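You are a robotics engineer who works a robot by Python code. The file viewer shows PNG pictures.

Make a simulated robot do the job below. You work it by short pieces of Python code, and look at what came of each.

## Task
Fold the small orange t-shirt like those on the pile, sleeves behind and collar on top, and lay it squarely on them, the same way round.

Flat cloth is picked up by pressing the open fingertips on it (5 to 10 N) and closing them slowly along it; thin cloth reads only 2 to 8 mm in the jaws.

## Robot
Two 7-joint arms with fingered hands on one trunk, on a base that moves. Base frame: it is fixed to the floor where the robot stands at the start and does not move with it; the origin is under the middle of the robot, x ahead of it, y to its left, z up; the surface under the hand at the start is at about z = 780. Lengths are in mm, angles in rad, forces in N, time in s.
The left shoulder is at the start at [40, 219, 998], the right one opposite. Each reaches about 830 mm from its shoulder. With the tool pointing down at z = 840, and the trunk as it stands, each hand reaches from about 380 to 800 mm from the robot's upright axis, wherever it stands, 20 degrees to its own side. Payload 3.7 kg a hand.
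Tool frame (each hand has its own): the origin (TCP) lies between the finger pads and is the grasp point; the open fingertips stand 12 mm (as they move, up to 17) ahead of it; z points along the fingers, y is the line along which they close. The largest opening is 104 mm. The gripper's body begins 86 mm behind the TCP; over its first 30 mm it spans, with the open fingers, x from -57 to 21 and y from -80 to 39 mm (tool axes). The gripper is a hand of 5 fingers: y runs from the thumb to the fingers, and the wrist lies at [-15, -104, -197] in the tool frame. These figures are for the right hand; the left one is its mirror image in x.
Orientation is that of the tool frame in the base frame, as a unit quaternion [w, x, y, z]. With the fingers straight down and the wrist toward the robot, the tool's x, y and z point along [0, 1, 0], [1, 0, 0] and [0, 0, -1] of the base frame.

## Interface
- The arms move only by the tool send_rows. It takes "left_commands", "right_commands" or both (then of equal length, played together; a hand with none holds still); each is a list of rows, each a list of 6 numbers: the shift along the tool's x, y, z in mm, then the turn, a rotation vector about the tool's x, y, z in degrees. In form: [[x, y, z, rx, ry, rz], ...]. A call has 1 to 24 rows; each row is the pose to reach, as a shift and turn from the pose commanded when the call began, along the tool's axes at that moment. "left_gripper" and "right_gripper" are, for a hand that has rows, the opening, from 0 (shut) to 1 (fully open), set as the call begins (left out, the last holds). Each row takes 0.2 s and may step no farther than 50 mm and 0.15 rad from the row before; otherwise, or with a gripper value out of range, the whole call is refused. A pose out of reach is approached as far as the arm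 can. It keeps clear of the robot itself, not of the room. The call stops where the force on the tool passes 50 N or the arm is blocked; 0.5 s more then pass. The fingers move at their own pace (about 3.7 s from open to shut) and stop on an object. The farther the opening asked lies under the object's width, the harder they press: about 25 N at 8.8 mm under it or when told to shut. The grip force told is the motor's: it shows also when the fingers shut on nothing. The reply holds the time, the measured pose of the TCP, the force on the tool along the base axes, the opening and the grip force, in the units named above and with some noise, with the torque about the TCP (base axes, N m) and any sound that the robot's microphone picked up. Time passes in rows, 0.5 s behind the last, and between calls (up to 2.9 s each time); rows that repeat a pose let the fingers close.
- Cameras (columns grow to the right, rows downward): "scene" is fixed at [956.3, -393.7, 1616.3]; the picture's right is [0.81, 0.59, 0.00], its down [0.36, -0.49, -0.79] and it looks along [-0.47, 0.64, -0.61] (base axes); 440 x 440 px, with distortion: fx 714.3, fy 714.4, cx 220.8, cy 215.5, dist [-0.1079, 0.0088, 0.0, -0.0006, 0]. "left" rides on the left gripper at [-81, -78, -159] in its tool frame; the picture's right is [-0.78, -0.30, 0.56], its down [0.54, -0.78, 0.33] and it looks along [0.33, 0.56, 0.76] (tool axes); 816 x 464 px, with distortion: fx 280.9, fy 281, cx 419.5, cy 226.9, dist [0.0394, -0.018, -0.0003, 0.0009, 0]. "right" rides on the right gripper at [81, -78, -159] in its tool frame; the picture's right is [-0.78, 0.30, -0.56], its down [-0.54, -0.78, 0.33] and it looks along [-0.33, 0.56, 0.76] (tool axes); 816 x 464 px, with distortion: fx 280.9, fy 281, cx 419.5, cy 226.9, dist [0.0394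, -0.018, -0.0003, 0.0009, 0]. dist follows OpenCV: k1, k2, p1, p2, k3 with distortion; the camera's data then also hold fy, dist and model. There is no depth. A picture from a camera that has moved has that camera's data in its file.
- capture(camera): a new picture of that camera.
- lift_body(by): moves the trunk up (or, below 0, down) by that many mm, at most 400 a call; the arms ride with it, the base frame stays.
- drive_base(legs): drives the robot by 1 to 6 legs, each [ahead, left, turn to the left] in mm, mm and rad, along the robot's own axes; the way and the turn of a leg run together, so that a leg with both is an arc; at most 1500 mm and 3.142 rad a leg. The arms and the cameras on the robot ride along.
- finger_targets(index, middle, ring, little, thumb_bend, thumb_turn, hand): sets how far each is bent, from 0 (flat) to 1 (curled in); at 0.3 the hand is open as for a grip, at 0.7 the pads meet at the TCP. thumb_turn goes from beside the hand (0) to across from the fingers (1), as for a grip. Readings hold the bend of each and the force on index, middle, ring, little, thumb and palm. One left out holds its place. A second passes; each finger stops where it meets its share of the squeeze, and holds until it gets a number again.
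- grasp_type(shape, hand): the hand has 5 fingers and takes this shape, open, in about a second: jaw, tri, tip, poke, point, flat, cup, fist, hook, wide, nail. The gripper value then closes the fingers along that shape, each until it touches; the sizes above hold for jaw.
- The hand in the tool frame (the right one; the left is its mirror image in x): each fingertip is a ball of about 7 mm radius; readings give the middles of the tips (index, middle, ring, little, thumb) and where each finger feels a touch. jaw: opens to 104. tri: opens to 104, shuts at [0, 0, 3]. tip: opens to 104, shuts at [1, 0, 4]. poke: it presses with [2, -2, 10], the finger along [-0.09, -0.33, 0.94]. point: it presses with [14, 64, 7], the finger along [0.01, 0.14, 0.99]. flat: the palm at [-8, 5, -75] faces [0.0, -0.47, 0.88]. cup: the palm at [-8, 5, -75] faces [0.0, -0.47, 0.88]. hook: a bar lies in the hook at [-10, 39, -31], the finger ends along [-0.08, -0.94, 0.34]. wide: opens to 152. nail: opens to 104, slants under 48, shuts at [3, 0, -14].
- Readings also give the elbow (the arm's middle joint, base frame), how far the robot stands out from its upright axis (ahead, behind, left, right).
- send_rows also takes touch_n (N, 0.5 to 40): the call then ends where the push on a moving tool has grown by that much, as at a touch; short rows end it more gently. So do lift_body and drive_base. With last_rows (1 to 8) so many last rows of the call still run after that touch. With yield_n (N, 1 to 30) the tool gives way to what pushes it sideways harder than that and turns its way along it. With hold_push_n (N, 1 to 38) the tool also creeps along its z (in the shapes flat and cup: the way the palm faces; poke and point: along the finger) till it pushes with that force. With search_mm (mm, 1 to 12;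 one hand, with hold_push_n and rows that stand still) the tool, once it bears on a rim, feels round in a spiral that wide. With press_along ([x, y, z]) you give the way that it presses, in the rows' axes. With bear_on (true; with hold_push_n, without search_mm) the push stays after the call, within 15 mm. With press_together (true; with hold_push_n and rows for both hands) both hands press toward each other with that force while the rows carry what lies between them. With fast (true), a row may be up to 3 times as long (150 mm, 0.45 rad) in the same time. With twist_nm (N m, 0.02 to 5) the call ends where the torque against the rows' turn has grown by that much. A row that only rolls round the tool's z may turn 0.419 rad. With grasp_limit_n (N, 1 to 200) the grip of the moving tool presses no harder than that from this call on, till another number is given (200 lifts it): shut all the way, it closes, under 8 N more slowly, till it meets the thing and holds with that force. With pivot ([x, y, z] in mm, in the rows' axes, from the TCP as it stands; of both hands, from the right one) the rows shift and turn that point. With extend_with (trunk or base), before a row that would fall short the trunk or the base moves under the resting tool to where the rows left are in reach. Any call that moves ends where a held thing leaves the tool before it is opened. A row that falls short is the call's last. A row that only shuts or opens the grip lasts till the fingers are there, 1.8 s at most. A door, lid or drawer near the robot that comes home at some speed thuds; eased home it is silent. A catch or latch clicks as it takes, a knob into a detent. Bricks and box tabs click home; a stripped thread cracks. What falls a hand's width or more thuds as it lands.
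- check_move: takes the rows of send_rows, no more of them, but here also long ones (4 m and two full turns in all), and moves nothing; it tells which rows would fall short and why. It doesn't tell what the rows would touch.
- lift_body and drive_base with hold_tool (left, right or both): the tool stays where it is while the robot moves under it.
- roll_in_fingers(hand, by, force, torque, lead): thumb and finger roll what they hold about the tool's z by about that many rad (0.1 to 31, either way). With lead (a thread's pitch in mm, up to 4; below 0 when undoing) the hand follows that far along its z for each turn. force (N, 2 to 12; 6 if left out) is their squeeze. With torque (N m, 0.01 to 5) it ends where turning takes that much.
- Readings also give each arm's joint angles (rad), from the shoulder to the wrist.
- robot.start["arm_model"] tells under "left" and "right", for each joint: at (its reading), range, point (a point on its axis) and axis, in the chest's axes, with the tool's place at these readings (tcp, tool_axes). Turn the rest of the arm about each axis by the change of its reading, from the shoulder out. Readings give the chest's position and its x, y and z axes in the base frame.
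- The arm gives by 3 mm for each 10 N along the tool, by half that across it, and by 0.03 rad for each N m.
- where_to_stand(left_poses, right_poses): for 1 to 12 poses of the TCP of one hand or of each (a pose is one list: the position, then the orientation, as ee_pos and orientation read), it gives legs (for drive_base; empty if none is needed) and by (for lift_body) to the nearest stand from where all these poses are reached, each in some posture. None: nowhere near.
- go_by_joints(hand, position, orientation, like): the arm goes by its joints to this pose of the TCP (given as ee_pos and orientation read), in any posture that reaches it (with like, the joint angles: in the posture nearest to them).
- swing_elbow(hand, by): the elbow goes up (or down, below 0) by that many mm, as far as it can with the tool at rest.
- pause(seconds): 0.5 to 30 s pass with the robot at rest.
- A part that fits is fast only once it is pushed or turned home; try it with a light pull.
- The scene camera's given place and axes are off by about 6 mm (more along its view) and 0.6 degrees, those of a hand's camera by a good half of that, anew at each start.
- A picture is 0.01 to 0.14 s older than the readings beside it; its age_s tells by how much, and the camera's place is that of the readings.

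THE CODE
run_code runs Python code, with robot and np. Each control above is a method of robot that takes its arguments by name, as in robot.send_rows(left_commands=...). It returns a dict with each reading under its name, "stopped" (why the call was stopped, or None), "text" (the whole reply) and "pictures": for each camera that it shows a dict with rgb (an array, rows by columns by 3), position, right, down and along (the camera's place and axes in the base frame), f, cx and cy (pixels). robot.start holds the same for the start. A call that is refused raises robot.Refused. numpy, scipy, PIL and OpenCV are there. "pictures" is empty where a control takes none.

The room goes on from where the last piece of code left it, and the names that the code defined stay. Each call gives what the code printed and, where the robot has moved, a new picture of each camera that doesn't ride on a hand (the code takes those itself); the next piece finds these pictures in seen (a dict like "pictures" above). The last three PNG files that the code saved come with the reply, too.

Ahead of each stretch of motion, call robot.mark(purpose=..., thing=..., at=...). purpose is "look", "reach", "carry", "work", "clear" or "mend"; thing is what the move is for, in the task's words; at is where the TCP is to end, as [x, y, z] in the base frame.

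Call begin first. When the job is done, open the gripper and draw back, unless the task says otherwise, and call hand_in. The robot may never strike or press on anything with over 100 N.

Request:
begin()

```text
The code runs in /workdir/runs/start0.
clock: 0.0
left_ee_pos: [367.2, 462.3, 1042.9]
left_orientation: [0.003, 0.707, 0.707, 0.003]
left_contact_force: [0.0, 0.0, 0.0]
left_wrist_torque: [0.0, 0.0, 0.0]
left_finger_gap: 103.7
left_gripper_force: 0.0
left_shape: jaw
left_bend: [0.3, 0.3, 0.3, 0.3, 0.3, 0.97]
left_finger forces: [0.1, 0.0, 0.0, 0.1, 0.0, 0.1]
left_fingertips: [[-6.0, 57.3, 2.7], [11.4, 59.0, 4.1], [28.0, 60.1, -0.4], [43.1, 56.8, -19.4], [-0.3, -58.8, 1.2]]
left_joint angles: [0.133, 1.679, 0.63, 1.777, 1.684, -1.658, 0.269]
left_elbow: [50.0, 533.0, 1045.1]
right_ee_pos: [511.2, -0.6, 1032.4]
right_orientation: [0.002, 0.705, 0.709, -0.001]
right_contact_force: [0.0, 0.0, 0.0]
right_wrist_torque: [0.0, 0.0, 0.0]
right_finger_gap: 103.7
right_gripper_force: 0.1
right_shape: jaw
right_bend: [0.3, 0.3, 0.3, 0.3, 0.3, 0.97]
right_finger forces: [0.0, 0.0, 0.1, 0.0, 0.0, 0.0]
right_fingertips: [[5.8, 58.4, 2.5], [-12.1, 58.8, 4.1], [-28.4, 59.8, -0.3], [-43.3, 56.4, -18.8], [-0.1, -59.3, 2.2]]
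right_joint angles: [1.862, 0.218, -1.18, 1.48, -1.958, 1.827, -2.004]
right_elbow: [338.0, -270.1, 1095.1]
trunk travel left (down, up): [-234.0, 237.0]
robot x, y, heading: [-0.1, -3.6, -0.004]
stands out: [590.0, 420.0, 600.0, 340.0]
chest position: [0.7, 2.1, 997.1]
chest axes: [[1.0, 0.0, -0.0008], [0.0, 1.0, -0.0021], [0.0008, 0.0021, 1.0]]
at 0 s; pictures: scene
```

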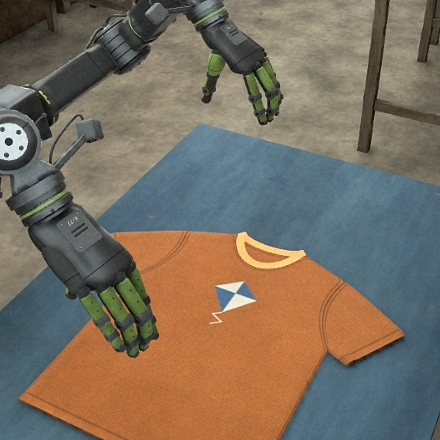

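```python
from PIL import Image
import cv2, json
print(robot.start.keys())
pics={}
for c in ['scene','left','right']:
    r=robot.capture(camera=c)
    p=r['pictures'][c]; pics[c]=p
    print(c,{k:v for k,v in p.items() if k!='rgb'})
    im=Image.fromarray(p['rgb']); im=im.resize((im.width*2,im.height*2),Image.LANCZOS); im.save(f'{c}.png')
print(robot.start['arm_model'])
```

```text
dict_keys(['stopped', 'text', 'clock', 'left_ee_pos', 'left_orientation', 'left_contact_force', 'left_wrist_torque', 'left_finger_gap', 'left_gripper_force', 'left_shape', 'left_bend', 'left_finger forces', 'left_fingertips', 'left_joint angles', 'left_elbow', 'right_ee_pos', 'right_orientation', 'right_contact_force', 'right_wrist_torque', 'right_finger_gap', 'right_gripper_force', 'right_shape', 'right_bend', 'right_finger forces', 'right_fingertips', 'right_joint angles', 'right_elbow', 'trunk travel left (down, up)', 'robot x, y, heading', 'stands out', 'chest position', 'chest axes', 'pictures', 'arm_model'])
scene {'position': array([ 956.3, -393.7, 1616.3]), 'right': array([0.8096, 0.587 , 0.    ]), 'down': array([ 0.3573, -0.4928, -0.7934]), 'along': array([-0.4657,  0.6424, -0.6087]), 'f': 714.3, 'cx': 220.8, 'cy': 215.5, 'fy': 714.4, 'dist': array([-0.1079,  0.0088,  0.    , -0.0006,  0.    ]), 'model': 'radial', 'age_s': 0.025}
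left {'position': array([ 288.2,  381.1, 1201.9]), 'right': array([-0.2917, -0.7767, -0.5584]), 'down': array([-0.7748,  0.5341, -0.3382]), 'along': array([ 0.5609,  0.334 , -0.7575]), 'f': 280.9, 'cx': 419.5, 'cy': 226.9, 'fy': 281.0, 'dist': array([ 0.0394, -0.018 , -0.0003,  0.0009,  0.    ]), 'model': 'radial', 'age_s': 0.028}
right {'position': array([ 430.5,   81.3, 1190.6]), 'right': array([ 0.2998, -0.7714,  0.5613]), 'down': array([-0.7719, -0.5419, -0.3324]), 'along': array([ 0.5606, -0.3337, -0.7579]), 'f': 280.9, 'cx': 419.5, 'cy': 226.9, 'fy': 281.0, 'dist': array([ 0.0394, -0.018 , -0.0003,  0.0009,  0.    ]), 'model': 'radial', 'age_s': 0.048}
{'left': {'at': [0.13334, 1.67936, 0.63076, 1.77657, 1.68442, -1.65754, 0.26826], 'range': [[-1.15192, 2.96706], [-0.40143, 2.56563], [-2.56563, 2.56563], [0.03491, 2.51327], [-2.86234, 2.86234], [-2.00713, 2.00713], [-3.00197, 3.00197]], 'point': [[39.2, 148.6, 0.9], [39.2, 217.1, 1.1], [37.8, 311.7, 11.5], [49.0, 531.0, 49.6], [118.2, 525.2, 115.6], [259.5, 472.0, 245.4], [292.9, 472.2, 201.8]], 'axis': [[0.0, -1.0, -0.0021], [0.991, -0.0003, 0.1338], [0.0145, -0.9939, -0.1095], [0.6918, 0.089, -0.7166], [-0.7097, 0.2671, -0.652], [-0.2109, -0.9635, -0.1651], [-0.6082, -0.0029, 0.7938]], 'slides': [False, False, False, False, False, False, False], 'tcp': [365.5, 457.8, 49.0], 'tool_axes': [[0.0006, 1.0, 0.0041], [1.0, -0.0006, 0.008], [0.008, 0.0041, -1.0]]}, 'right': {'at': [1.86209, 0.21764, -1.17984, 1.48056, -1.95843, 1.82701, -2.00434], 'range': [[-1.15192, 2.96706], [-0.40143, 2.56563], [-2.56563, 2.56563], [0.03491, 2.51327], [-2.86234, 2.86234], [-2.00713, 2.00713], [-3.00197, 3.00197]], 'point': [[39.2, -152.7, 0.3], [39.2, -221.2, 0.2], [128.2, -241.8, 26.9], [337.4, -271.8, 97.7], [371.4, -195.4, 144.5],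 [404.2, -20.5, 233.7], [437.5, -20.3, 189.9]], 'axis': [[0.0, -1.0, -0.0021], [0.2881, 0.002, -0.9576], [0.935, -0.2164, 0.2808], [-0.3451, -0.3739, 0.8609], [0.1652, 0.8787, 0.4478], [-0.7249, 0.4161, -0.549], [0.6051, 0.0036, -0.7962]], 'slides': [False, False, False, False, False, False, False], 'tcp': [509.4, -4.8, 36.9], 'tool_axes': [[-0.0057, 1.0, 0.0002], [1.0, 0.0057, 0.0041], [0.0041, 0.0002, -1.0]]}}
at 0 s; pictures: scene.png, left.png, right.png
```

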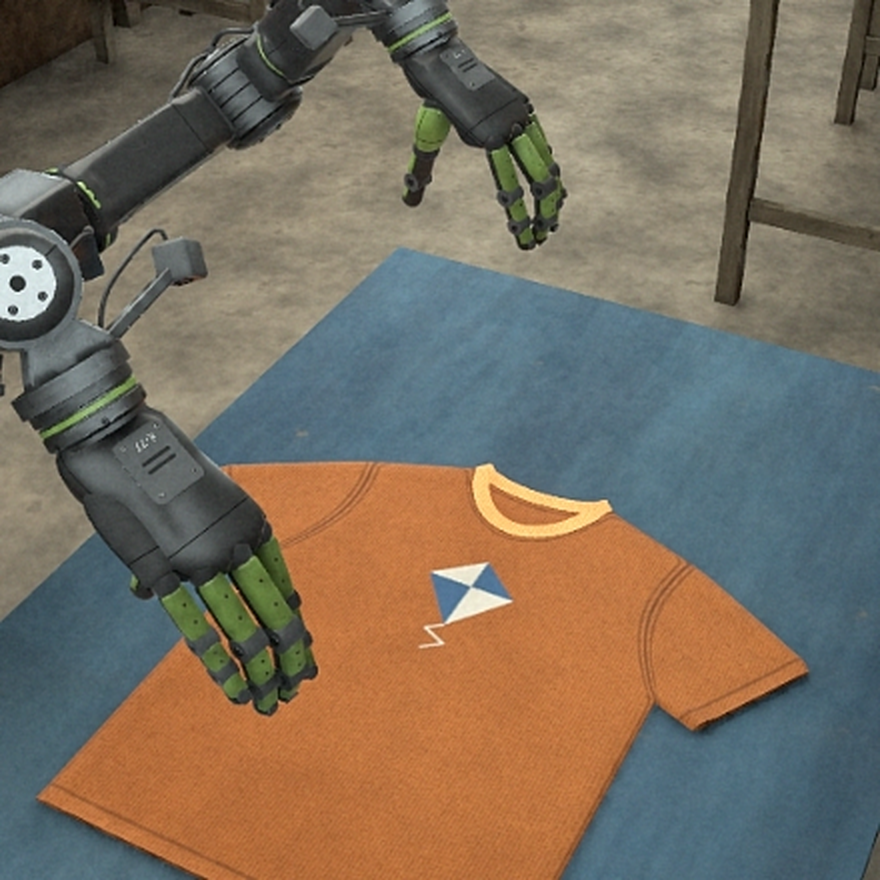

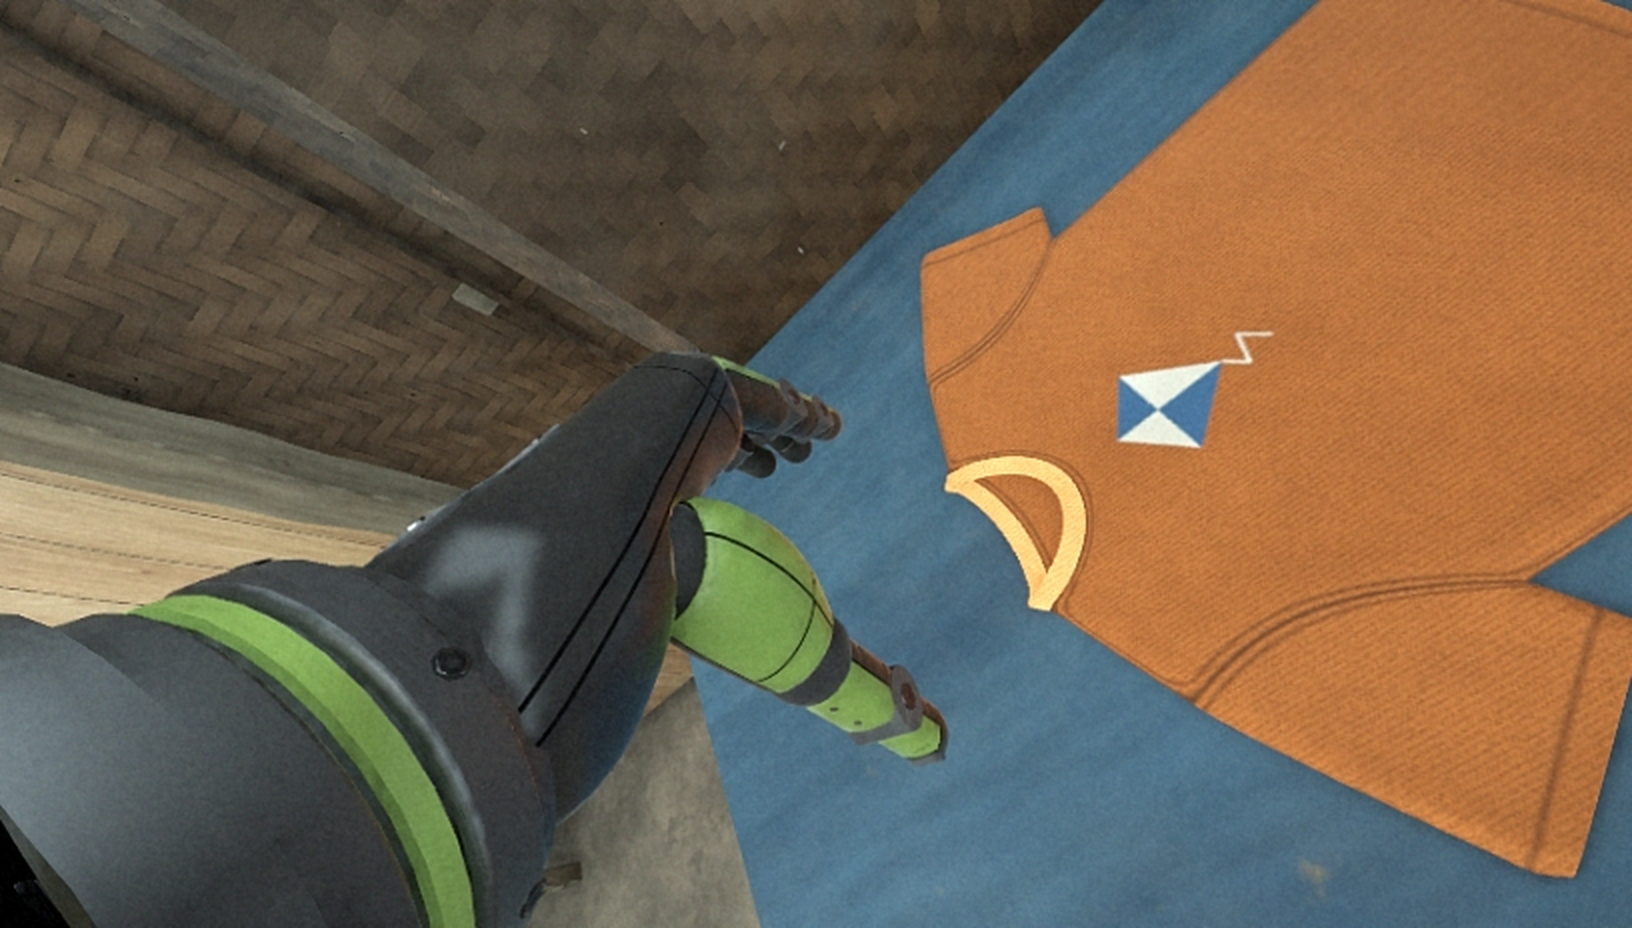

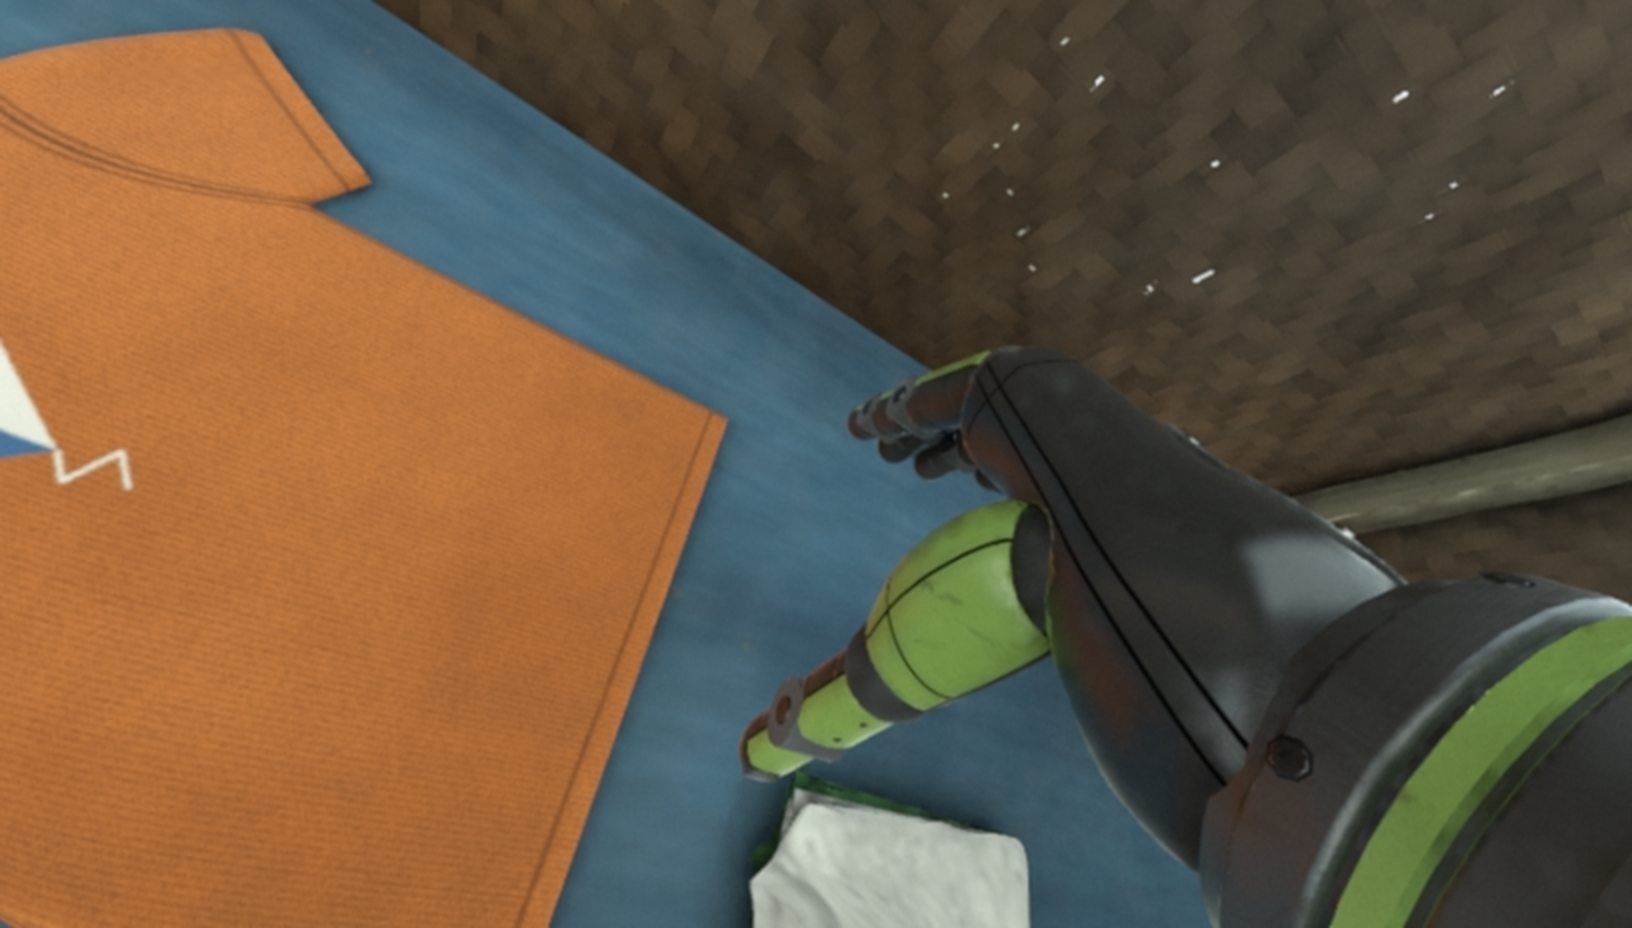

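```python
def proj(p,P):
    P=np.asarray(P,float); d=P-p['position']
    x=d@p['right']; y=d@p['down']; z=d@p['along']
    z=np.where(z<1,np.nan,z)
    x=x/z; y=y/z
    k1,k2,p1,p2,k3=p['dist']; r2=x*x+y*y
    r2m=np.where(r2>3.0,np.nan,r2) if p['f']<400 else np.where(r2>0.5,np.nan,r2)
    s=1+k1*r2m+k2*r2**2+k3*r2**3
    xd=x*s+2*p1*x*y+p2*(r2+2*x*x); yd=y*s+p1*(r2+2*y*y)+2*p2*x*y
    return np.stack([p['f']*xd+p['cx'],p['fy']*yd+p['cy']],-1)
def ray(p,u,v):
    K=np.array([[p['f'],0,p['cx']],[0,p['fy'],p['cy']],[0,0,1]])
    xy=cv2.undistortPointsIter(np.array([[[u,v]]],float),K,np.array(p['dist'],float),None,None,(3,100,1e-9))[0,0]
    d=xy[0]*p['right']+xy[1]*p['down']+p['along']; return d/np.linalg.norm(d)
def hit(p,u,v,z=782):
    d=ray(p,u,v); return p['position']+d*(z-p['position'][2])/d[2]
from PIL import ImageDraw
def ortho(p,xr=(150,1000),yr=(-650,650),z=782,s=1.0,grid=100):
    # picture up = +x, left = +y
    xs=np.arange(xr[1],xr[0],-1/s); ys=np.arange(yr[1],yr[0],-1/s)
    X,Y=np.meshgrid(xs,ys,indexing='ij')
    uv=proj(p,np.stack([X,Y,np.full_like(X,z)],-1))
    uv=np.nan_to_num(uv,nan=-100).astype(np.float32)
    im=cv2.remap(p['rgb'],uv[...,0],uv[...,1],cv2.INTER_CUBIC)
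    im=Image.fromarray(im)
    if grid:
        d=ImageDraw.Draw(im,'RGBA')
        for x in range(int(np.ceil(xr[0]/grid)*grid),xr[1],grid):
            d.line([(0,(xr[1]-x)*s),(im.width,(xr[1]-x)*s)],fill=(255,255,255,70)); d.text((2,(xr[1]-x)*s),str(x),fill=(255,255,0,255))
        for y in range(int(np.ceil(yr[0]/grid)*grid),yr[1],grid):
            d.line([((yr[1]-y)*s,0),((yr[1]-y)*s,im.height)],fill=(255,255,255,70)); d.text(((yr[1]-y)*s+2,2),str(y),fill=(255,255,0,255))
    return im
for c in pics: ortho(pics[c]).save(f'o_{c}.png')
```

```text
at 0 s; pictures: o_scene.png, o_left.png, o_right.png
```

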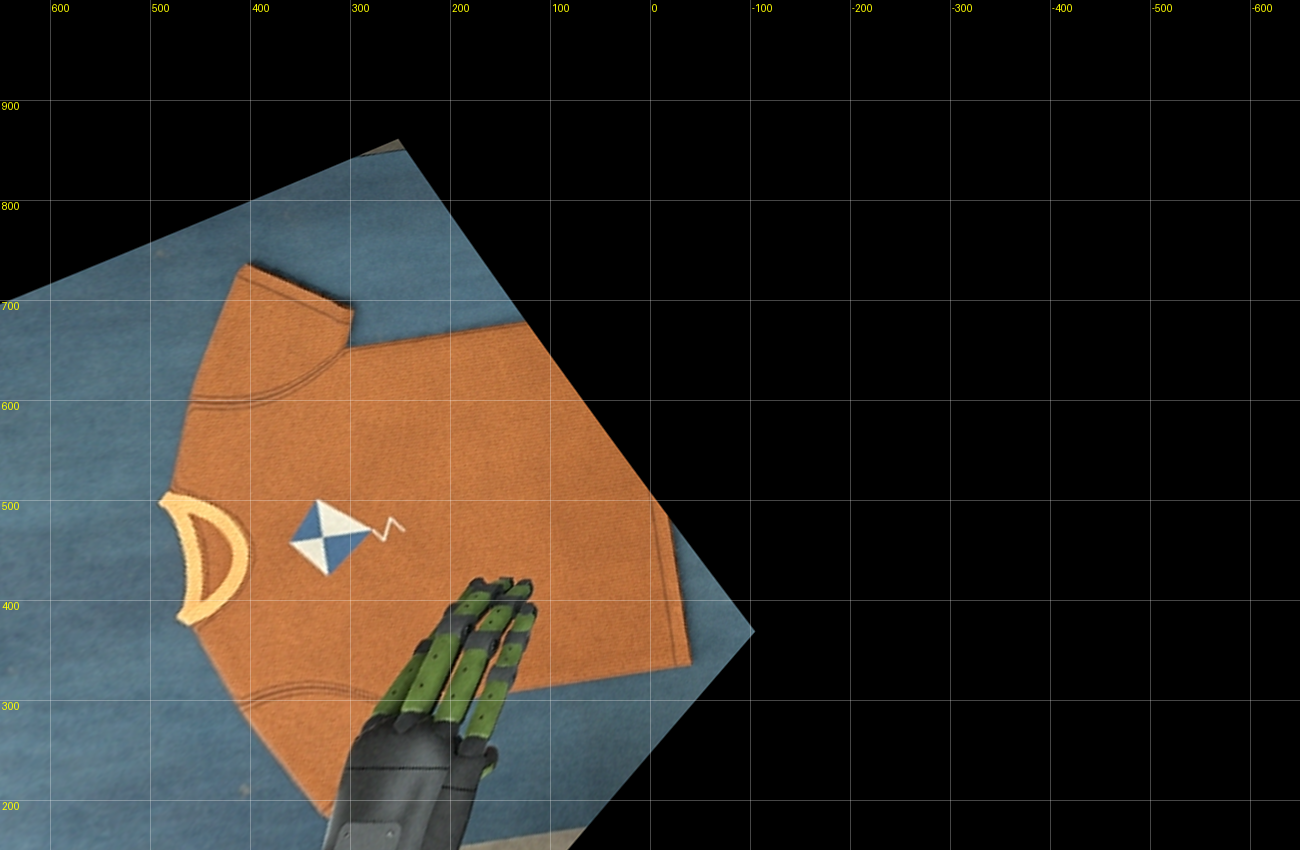

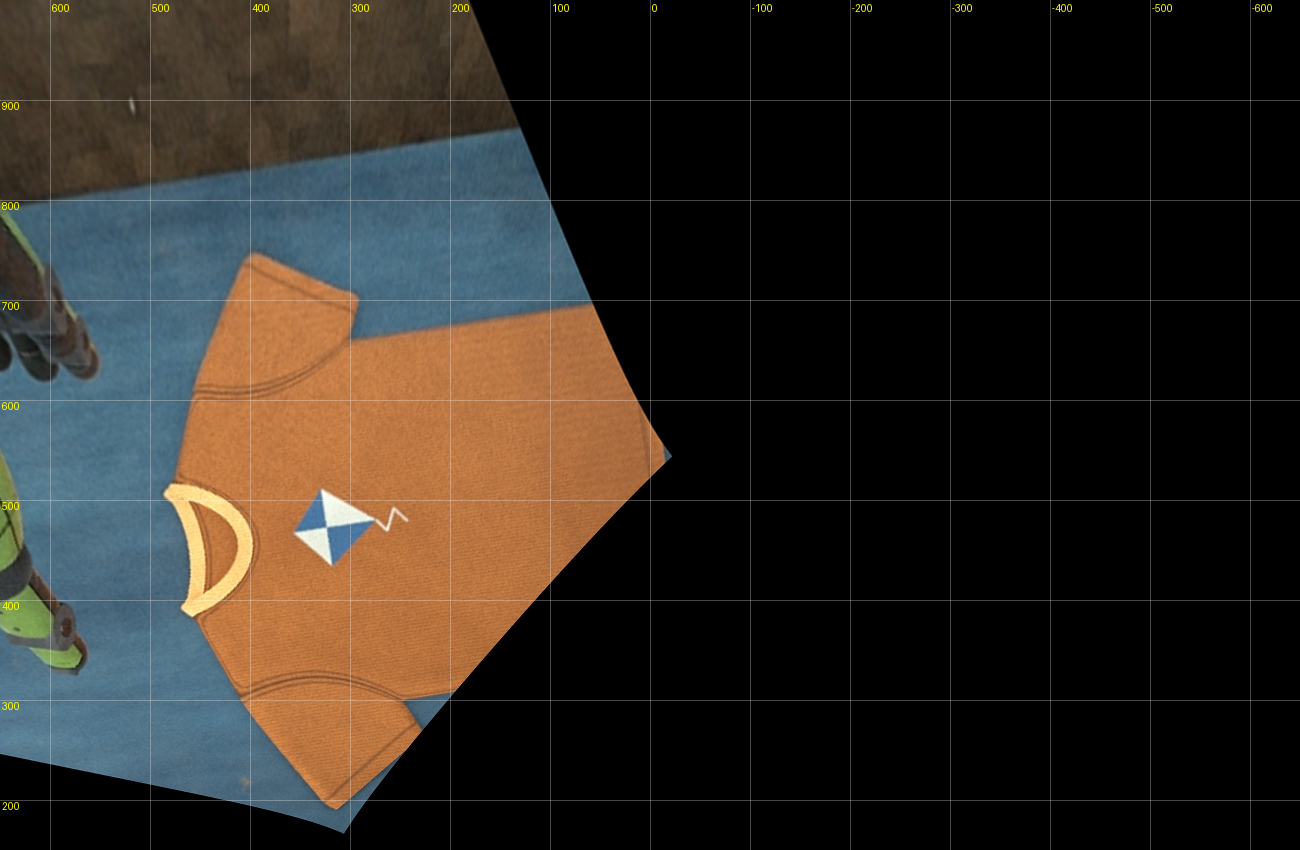

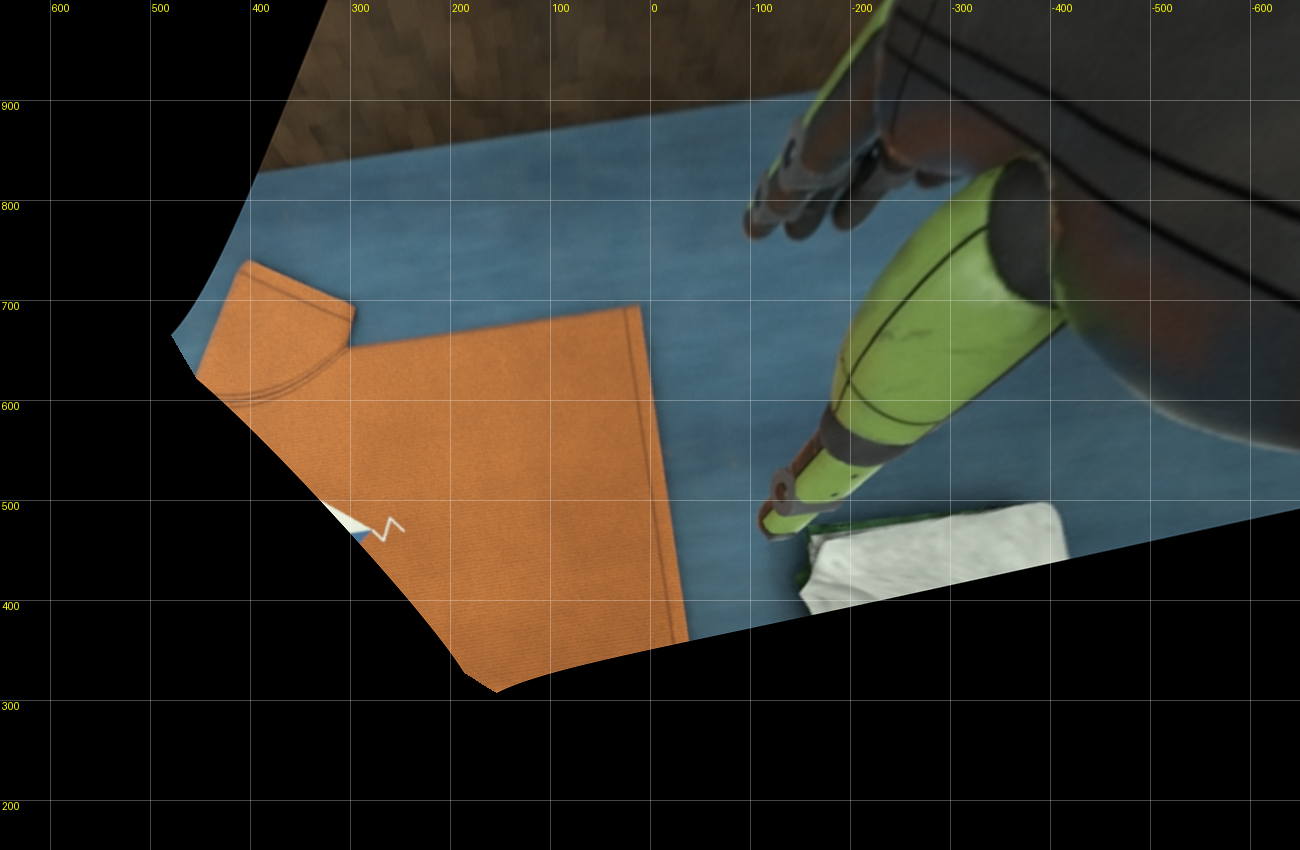

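```python
from scipy.spatial.transform import Rotation as Rot, Slerp
def q2R(q): return Rot.from_quat([q[1],q[2],q[3],q[0]])
def R2q(R):
    q=R.as_quat(); return [q[3],q[0],q[1],q[2]]
R0=Rot.from_matrix(np.array([[0,1,0],[1,0,0],[0,0,-1]]).T)
def Rz(deg): return Rot.from_euler('z',deg,degrees=True)
last=robot.start
cmd={h:(np.array(last[h+'_ee_pos'],float),q2R(last[h+'_orientation'])) for h in ('left','right')}
def rel(h,poses,base=None):
    p0,Rr=base or cmd[h]
    return [list(map(float,np.r_[Rr.inv().apply(np.asarray(p)-p0),np.degrees((Rr.inv()*R).as_rotvec())])) for p,R in poses]
def ease(n):
    t=np.arange(1,n+1)/n
    return 0.5*(t+ (0.5-0.5*np.cos(np.pi*t)))
def line(a,b,n,e=True):
    ts=ease(n) if e else np.arange(1,n+1)/n
    sl=Slerp([0,1],Rot.concatenate([a[1],b[1]]))
    return [(np.asarray(a[0])*(1-t)+np.asarray(b[0])*t,sl(min(1,t))) for t in ts]
def show(r,hs=('left','right')):
    print('t',r['clock'],'stopped:',r['stopped'])
    for h in hs:
        print(h,r[h+'_ee_pos'],r[h+'_orientation'],'F',r[h+'_contact_force'],'gap',r[h+'_finger_gap'],'gf',r[h+'_gripper_force'],'ff',r[h+'_finger forces'],'elbow',r[h+'_elbow'])
def sync(r,hs=('left','right')):
    for h in hs: cmd[h]=(np.array(r[h+'_ee_pos'],float),q2R(r[h+'_orientation']))
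def go(left=None,right=None,**kw):
    global last
    a={}
    if left is not None: a['left_commands']=rel('left',left)
    if right is not None: a['right_commands']=rel('right',right)
    r=robot.send_rows(**a,**kw); last=r
    for h,ps in (('left',left),('right',right)):
        if ps is None: continue
        if r['stopped'] or 'hold_push_n' in kw: sync(r,(h,))
        else: cmd[h]=(np.asarray(ps[-1][0],float),ps[-1][1])
    return r
def chk(left=None,right=None):
    a={}
    if left is not None: a['left_commands']=rel('left',left)
    if right is not None: a['right_commands']=rel('right',right)
    return robot.check_move(**a)['text']
def snap(c,name=None,k=2):
    p=robot.capture(camera=c)['pictures'][c]; pics[c]=p
    if name:
        im=Image.fromarray(p['rgb']); im.resize((im.width*k,im.height*k),Image.LANCZOS).save(name)
    return p
pics0=dict(pics)
tgt=(np.array([400,-340,1035.]),R0)
path=line(cmd['right'],tgt,11)
print(chk(right=path))
```

```text
every row is in reach
right fingertips at the last pose, as now bent (base frame): [[457.0, -335.0, 1032.0], [458.0, -352.0, 1031.0], [458.0, -369.0, 1035.0], [456.0, -384.0, 1054.0], [340.0, -341.0, 1033.0]]
at 0 s; pictures: scene
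```

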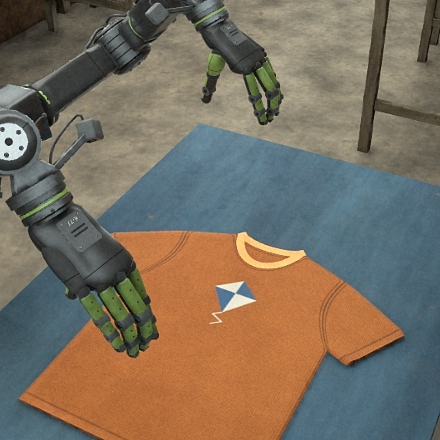

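```python
robot.mark(purpose="look",thing="the pile of folded t-shirts",at=[400,-340,1035])
r=go(right=path); show(r)
p=snap('right','right.png'); pile1=p
ortho(p,xr=(150,700),yr=(-550,150),z=800,s=2,grid=50).save('o_right.png')
s=snap('scene'); scene1=s; ortho(s,xr=(150,850),yr=(-120,620),s=1.5).save('o_scene.png')
```

```text
t 2.8 stopped: None
left [366.0, 461.5, 1043.6] [0.003, 0.707, 0.707, 0.003] F [-0.2, 0.1, 0.2] gap 103.7 gf 0.0 ff [0.1, 0.0, 0.0, 0.0, 0.0, 0.0] elbow [50.0, 533.0, 1045.1]
right [398.6, -340.3, 1034.9] [0.0, 0.708, 0.706, 0.001] F [0.0, 0.8, 0.3] gap 103.7 gf 0.0 ff [0.1, 0.1, 0.0, 0.0, 0.0, 0.0] elbow [138.1, -518.0, 1044.0]
at 3 s; pictures: scene, right.png, o_right.png, o_scene.png
```

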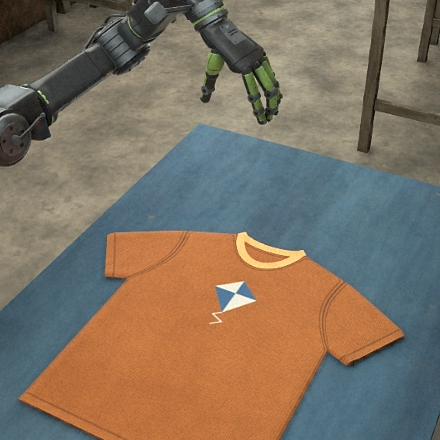

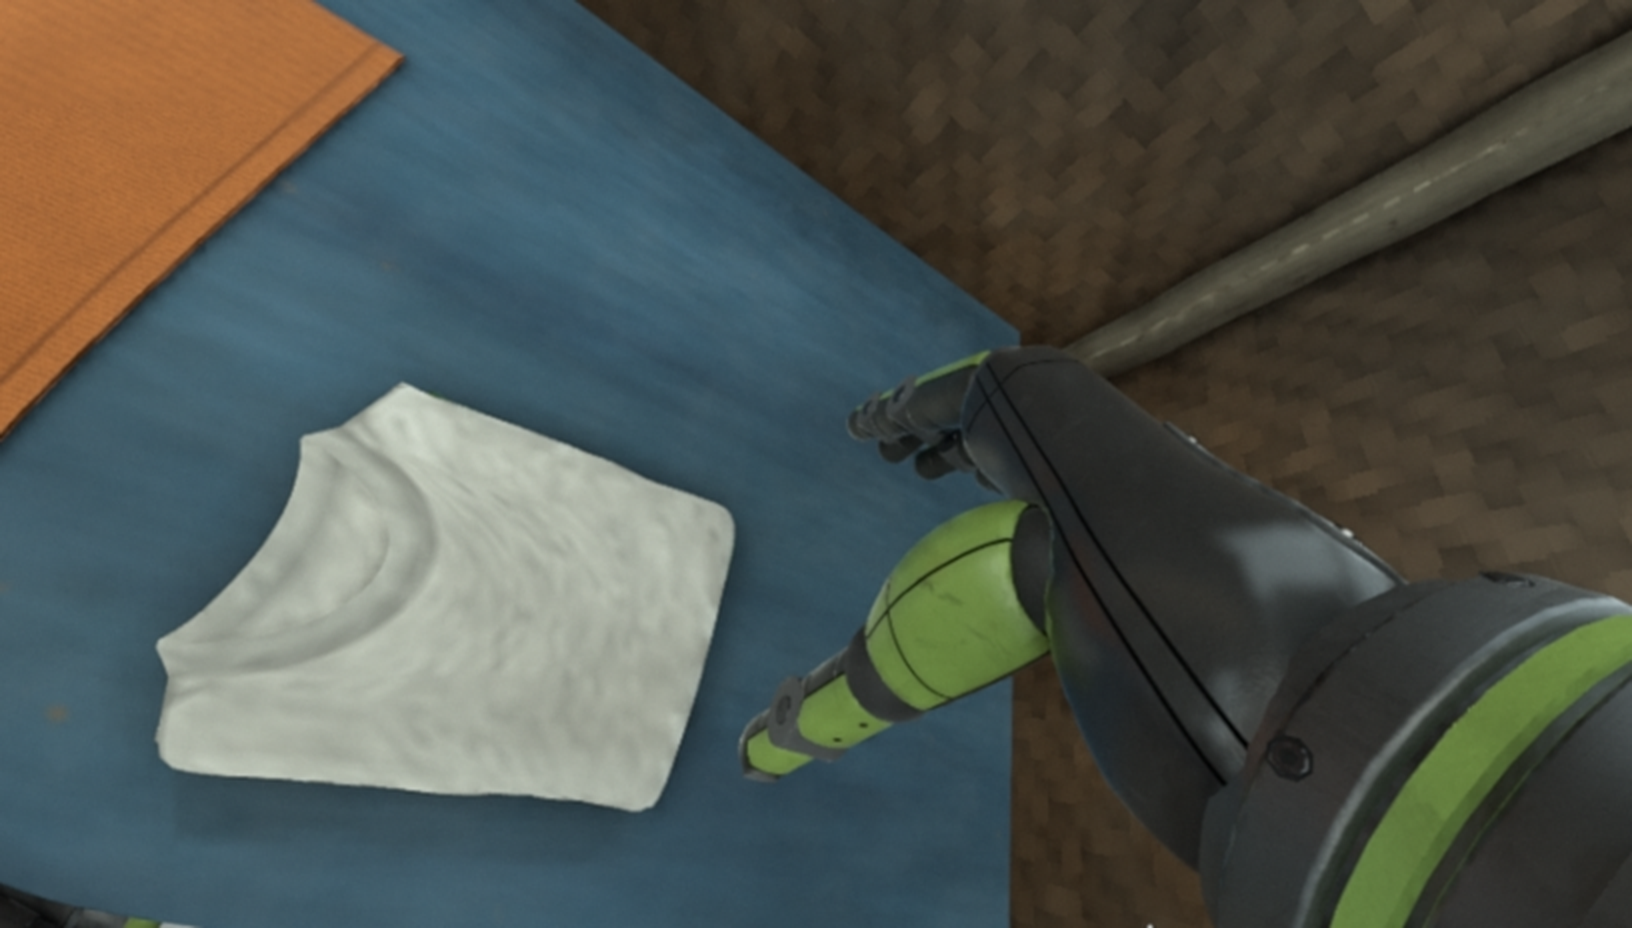

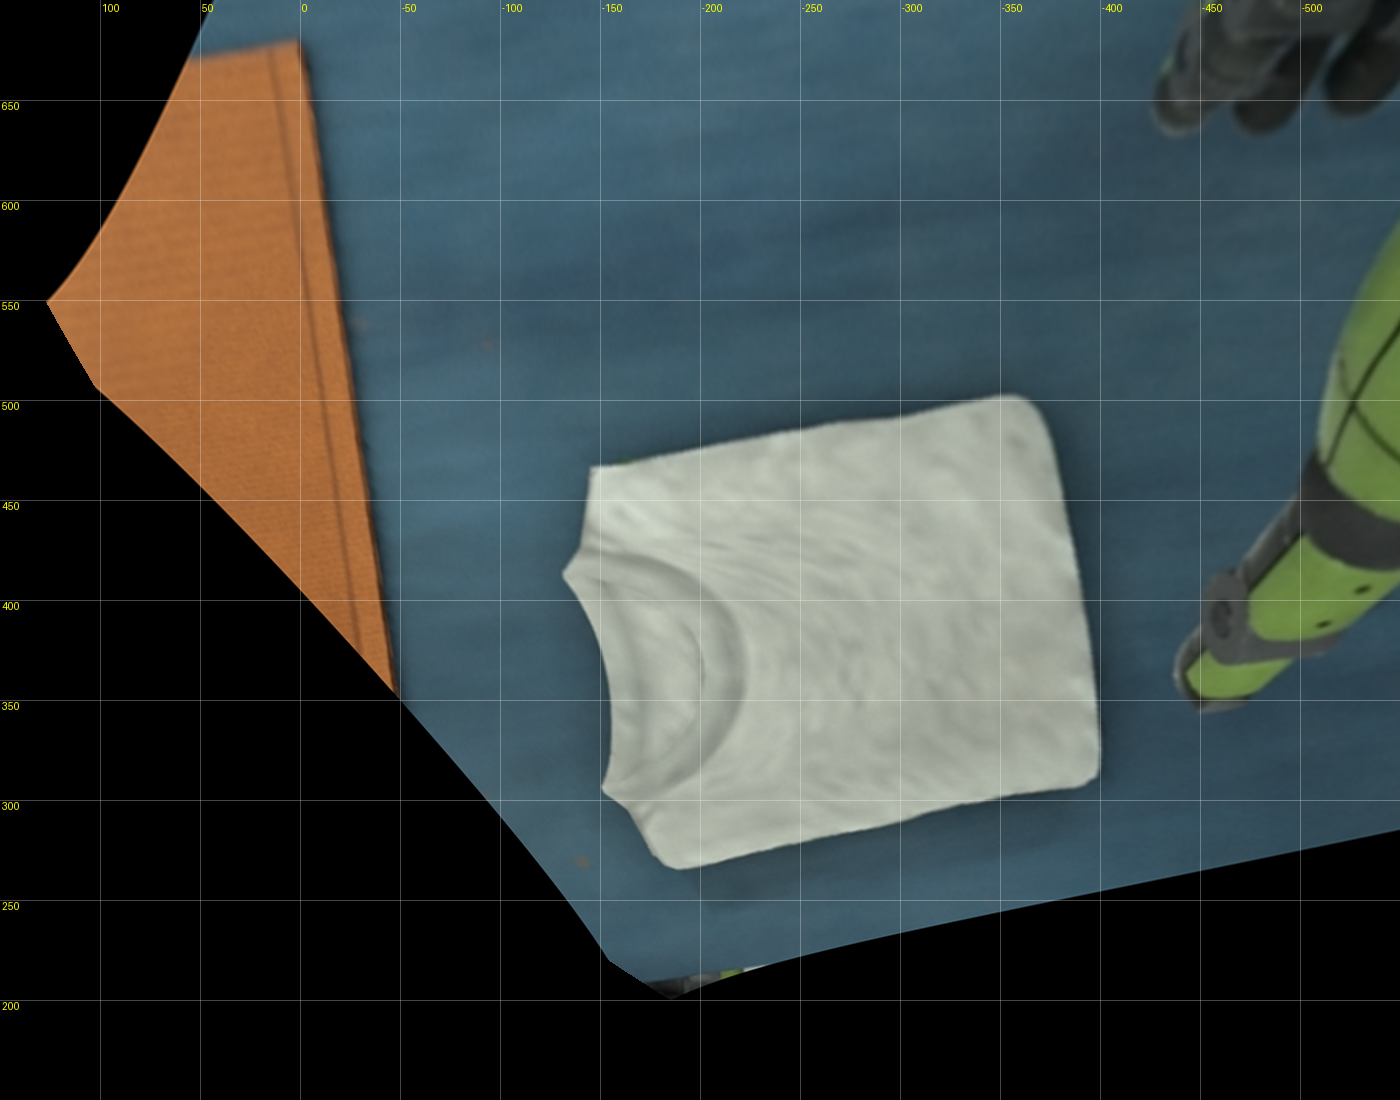

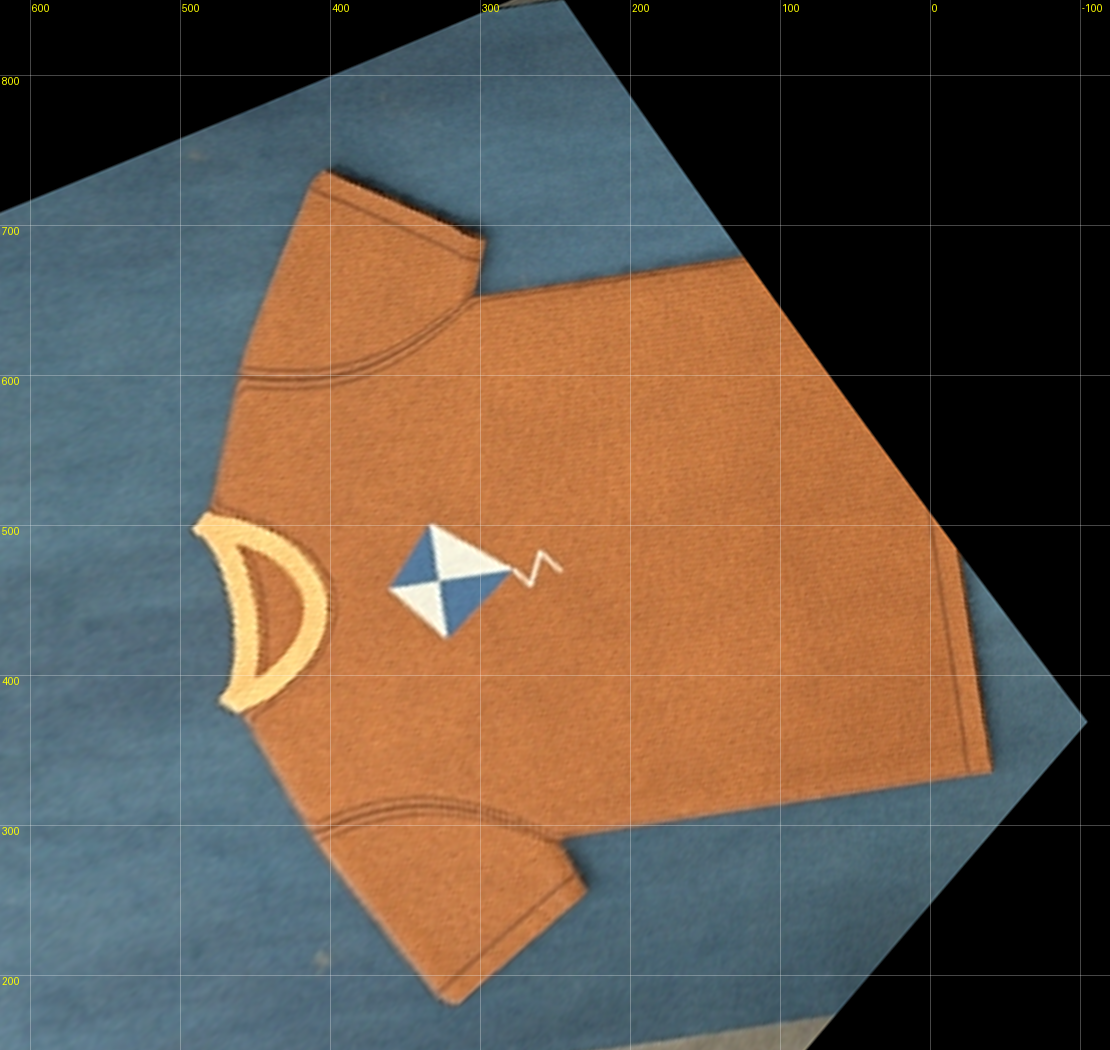

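```python
def tri(obs):
    A=np.zeros((3,3));b=np.zeros(3)
    for p,u,v in obs:
        d=ray(p,u,v); M=np.eye(3)-np.outer(d,d); A+=M; b+=M@p['position']
    X=np.linalg.solve(A,b)
    return X.round(1),[np.round(proj(p,X)-[u,v],1) for p,u,v in obs]
h2=lambda u,v:((u+.5)/2-.5,(v+.5)/2-.5)
r0=pics0['right']; l0=pics0['left']; s0=pics0['scene']
print('pile collar tip',tri([(r0,*h2(751,882)),(pile1,*h2(302,437))]))
print('pile shoulder',tri([(r0,*h2(806,802)),(pile1,*h2(403,383))]))
print('pile fold corner',tri([(r0,*h2(1020,840)),(pile1,*h2(728,510))]))
print('hem far',tri([(r0,*h2(728,419)),(pile1,*h2(404,59))]))
print('armpit far',tri([(r0,*h2(313,206)),(l0,*h2(1053,240)),(s0,*h2(652,697))]))
print('kite tip',tri([(r0,*h2(55,450)),(l0,*h2(1221,362)),(s0,*h2(444,624))]))
print('sleeve low',tri([(r0,*h2(371,183)),(l0,*h2(1041,208)),(s0,*h2(696,729))]))
def crop(p,box,k,name):
    im=Image.fromarray(p['rgb']).crop(box); im.resize((im.width*k,im.height*k),Image.BICUBIC).save(name)
crop(scene1,(280,250,440,400),6,'a.png'); crop(r0,(340,360,540,464),6,'b.png'); crop(pile1,(0,0,260,230),4,'c.png')
```

```text
pile collar tip (array([ 409.2, -134.4,  810.5]), [array([ 0.6, -0.9]), array([-1.1,  0.6])])
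pile shoulder (array([ 458.1, -151.1,  818.4]), [array([ 0.6, -0.8]), array([-1. ,  0.6])])
pile fold corner (array([ 493. , -355.1,  818.5]), [array([ 0.3, -0.3]), array([-0.3,  0.3])])
hem far (array([694.4,  10.8, 782.3]), [array([-0.2,  0.2]), array([ 0.3, -0.2])])
armpit far (array([652. , 301.3, 788.8]), [array([-1.7, -2.3]), array([1.3, 0.1]), array([0.1, 0.7])])
kite tip (array([473.4, 276. , 787.5]), [array([ 3.7, -3. ]), array([2.6, 1.7]), array([ 0.4, -0.9])])
sleeve low (array([692.7, 293.5, 787.3]), [array([ 0.8, -2. ]), array([0.1, 1. ]), array([-1.1,  0.3])])
at 3 s; pictures: a.png, b.png, c.png
```

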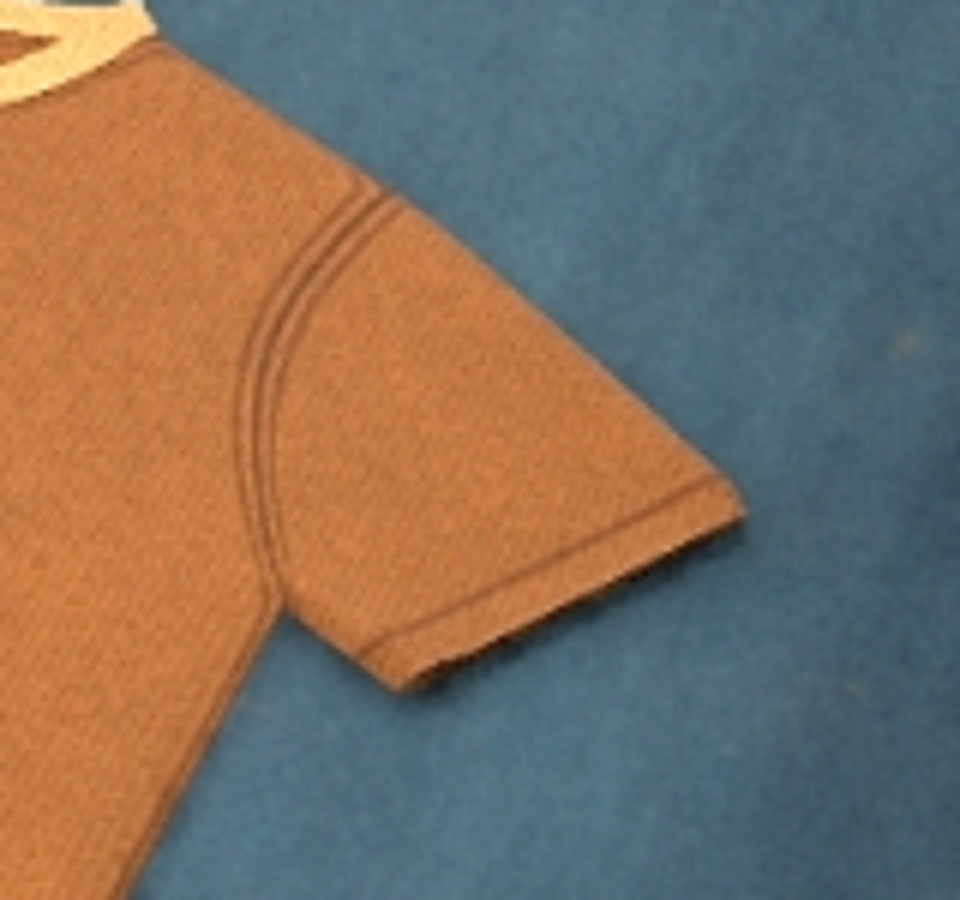

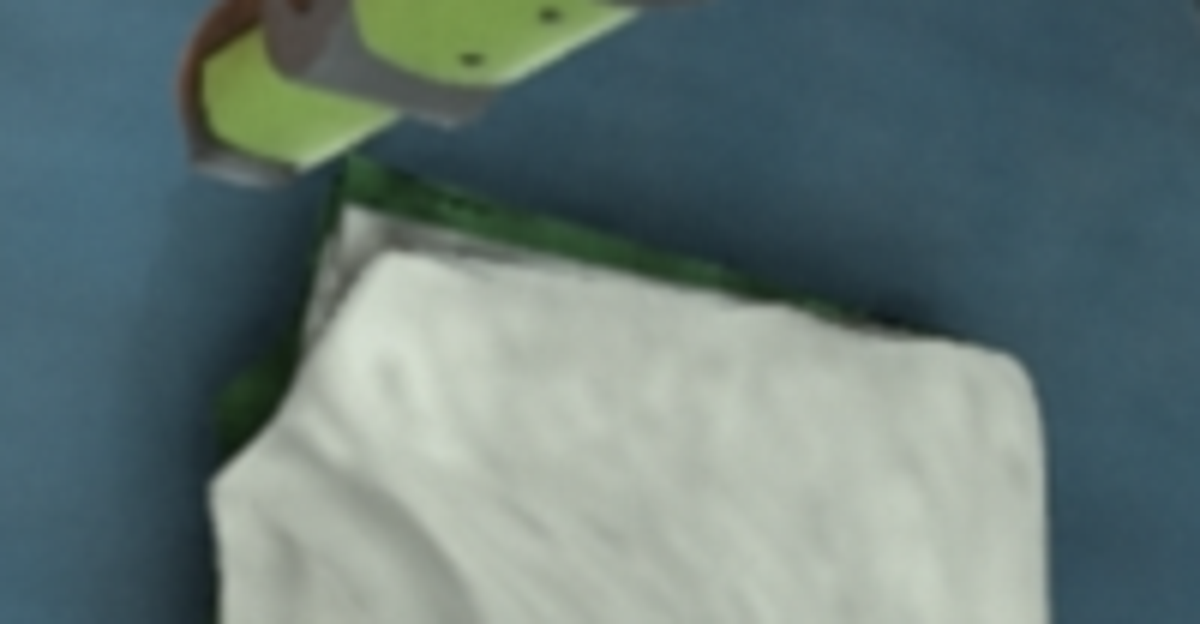

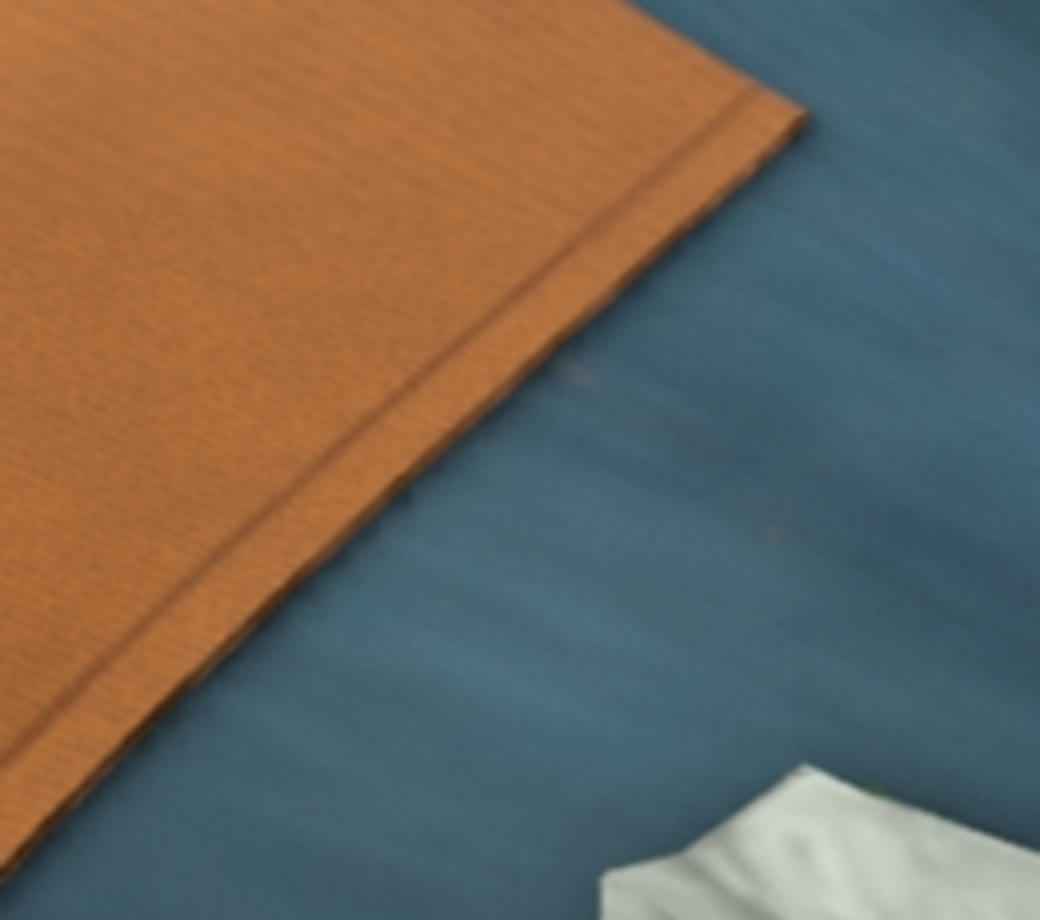

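```python
ang=8.2
ew=np.array([np.cos(np.radians(ang)),np.sin(np.radians(ang)),0]); el=np.array([-ew[1],ew[0],0]); O=np.array([515,-15,0.])
def S(w,l,z): return O+w*ew+l*el+np.array([0,0,z])
def toS(P): d=np.asarray(P)-O; return np.array([d@ew,d@el,P[2]]).round(1)
def Rt(tilt=0,yaw=ang): return Rz(yaw)*Rot.from_euler('y',-tilt,degrees=True)*R0
def orthoS(p,wr=(-330,330),lr=(-80,560),z=784,s=1.5,grid=50):
    ws=np.arange(wr[1],wr[0],-1/s); ls=np.arange(lr[1],lr[0],-1/s)
    W,L=np.meshgrid(ws,ls,indexing='ij')
    P=O+W[...,None]*ew+L[...,None]*el+np.array([0,0,z])
    uv=np.nan_to_num(proj(p,P),nan=-100).astype(np.float32)
    im=Image.fromarray(cv2.remap(p['rgb'],uv[...,0],uv[...,1],cv2.INTER_CUBIC))
    d=ImageDraw.Draw(im,'RGBA')
    for x in range(int(np.ceil(wr[0]/grid)*grid),wr[1],grid):
        d.line([(0,(wr[1]-x)*s),(im.width,(wr[1]-x)*s)],fill=(255,255,255,60)); d.text((2,(wr[1]-x)*s),str(x),fill=(255,255,0,255))
    for y in range(int(np.ceil(lr[0]/grid)*grid),lr[1],grid):
        d.line([((lr[1]-y)*s,0),((lr[1]-y)*s,im.height)],fill=(255,255,255,60)); d.text(((lr[1]-y)*s+2,2),str(y),fill=(255,255,0,255))
    return im
orthoS(scene1).save('a.png')
ortho(pile1,xr=(230,540),yr=(-430,-100),z=817,s=3,grid=20).save('b.png')
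keys=[(-97,860,0),(-97,798,0),(-90,950,15),(-60,1185,35),(50,1090,35),(170,990,35),(60,890,35),(-50,805,35)]
L=[(S(w,452,z),Rt(t)) for w,z,t in keys]; Rr=[(S(w,20,z),Rt(t)) for w,z,t in keys]
print(chk(left=L,right=Rr))
```

```text
every row is in reach
left fingertips at the last pose, as now bent (base frame): [[449.0, 425.0, 837.0], [448.0, 442.0, 837.0], [445.0, 459.0, 841.0], [429.0, 472.0, 854.0], [353.0, 417.0, 771.0]]
right fingertips at the last pose, as now bent (base frame): [[510.0, 10.0, 837.0], [514.0, -7.0, 837.0], [514.0, -24.0, 840.0], [504.0, -41.0, 854.0], [415.0, -10.0, 770.0]]
at 3 s; pictures: scene, a.png, b.png
```

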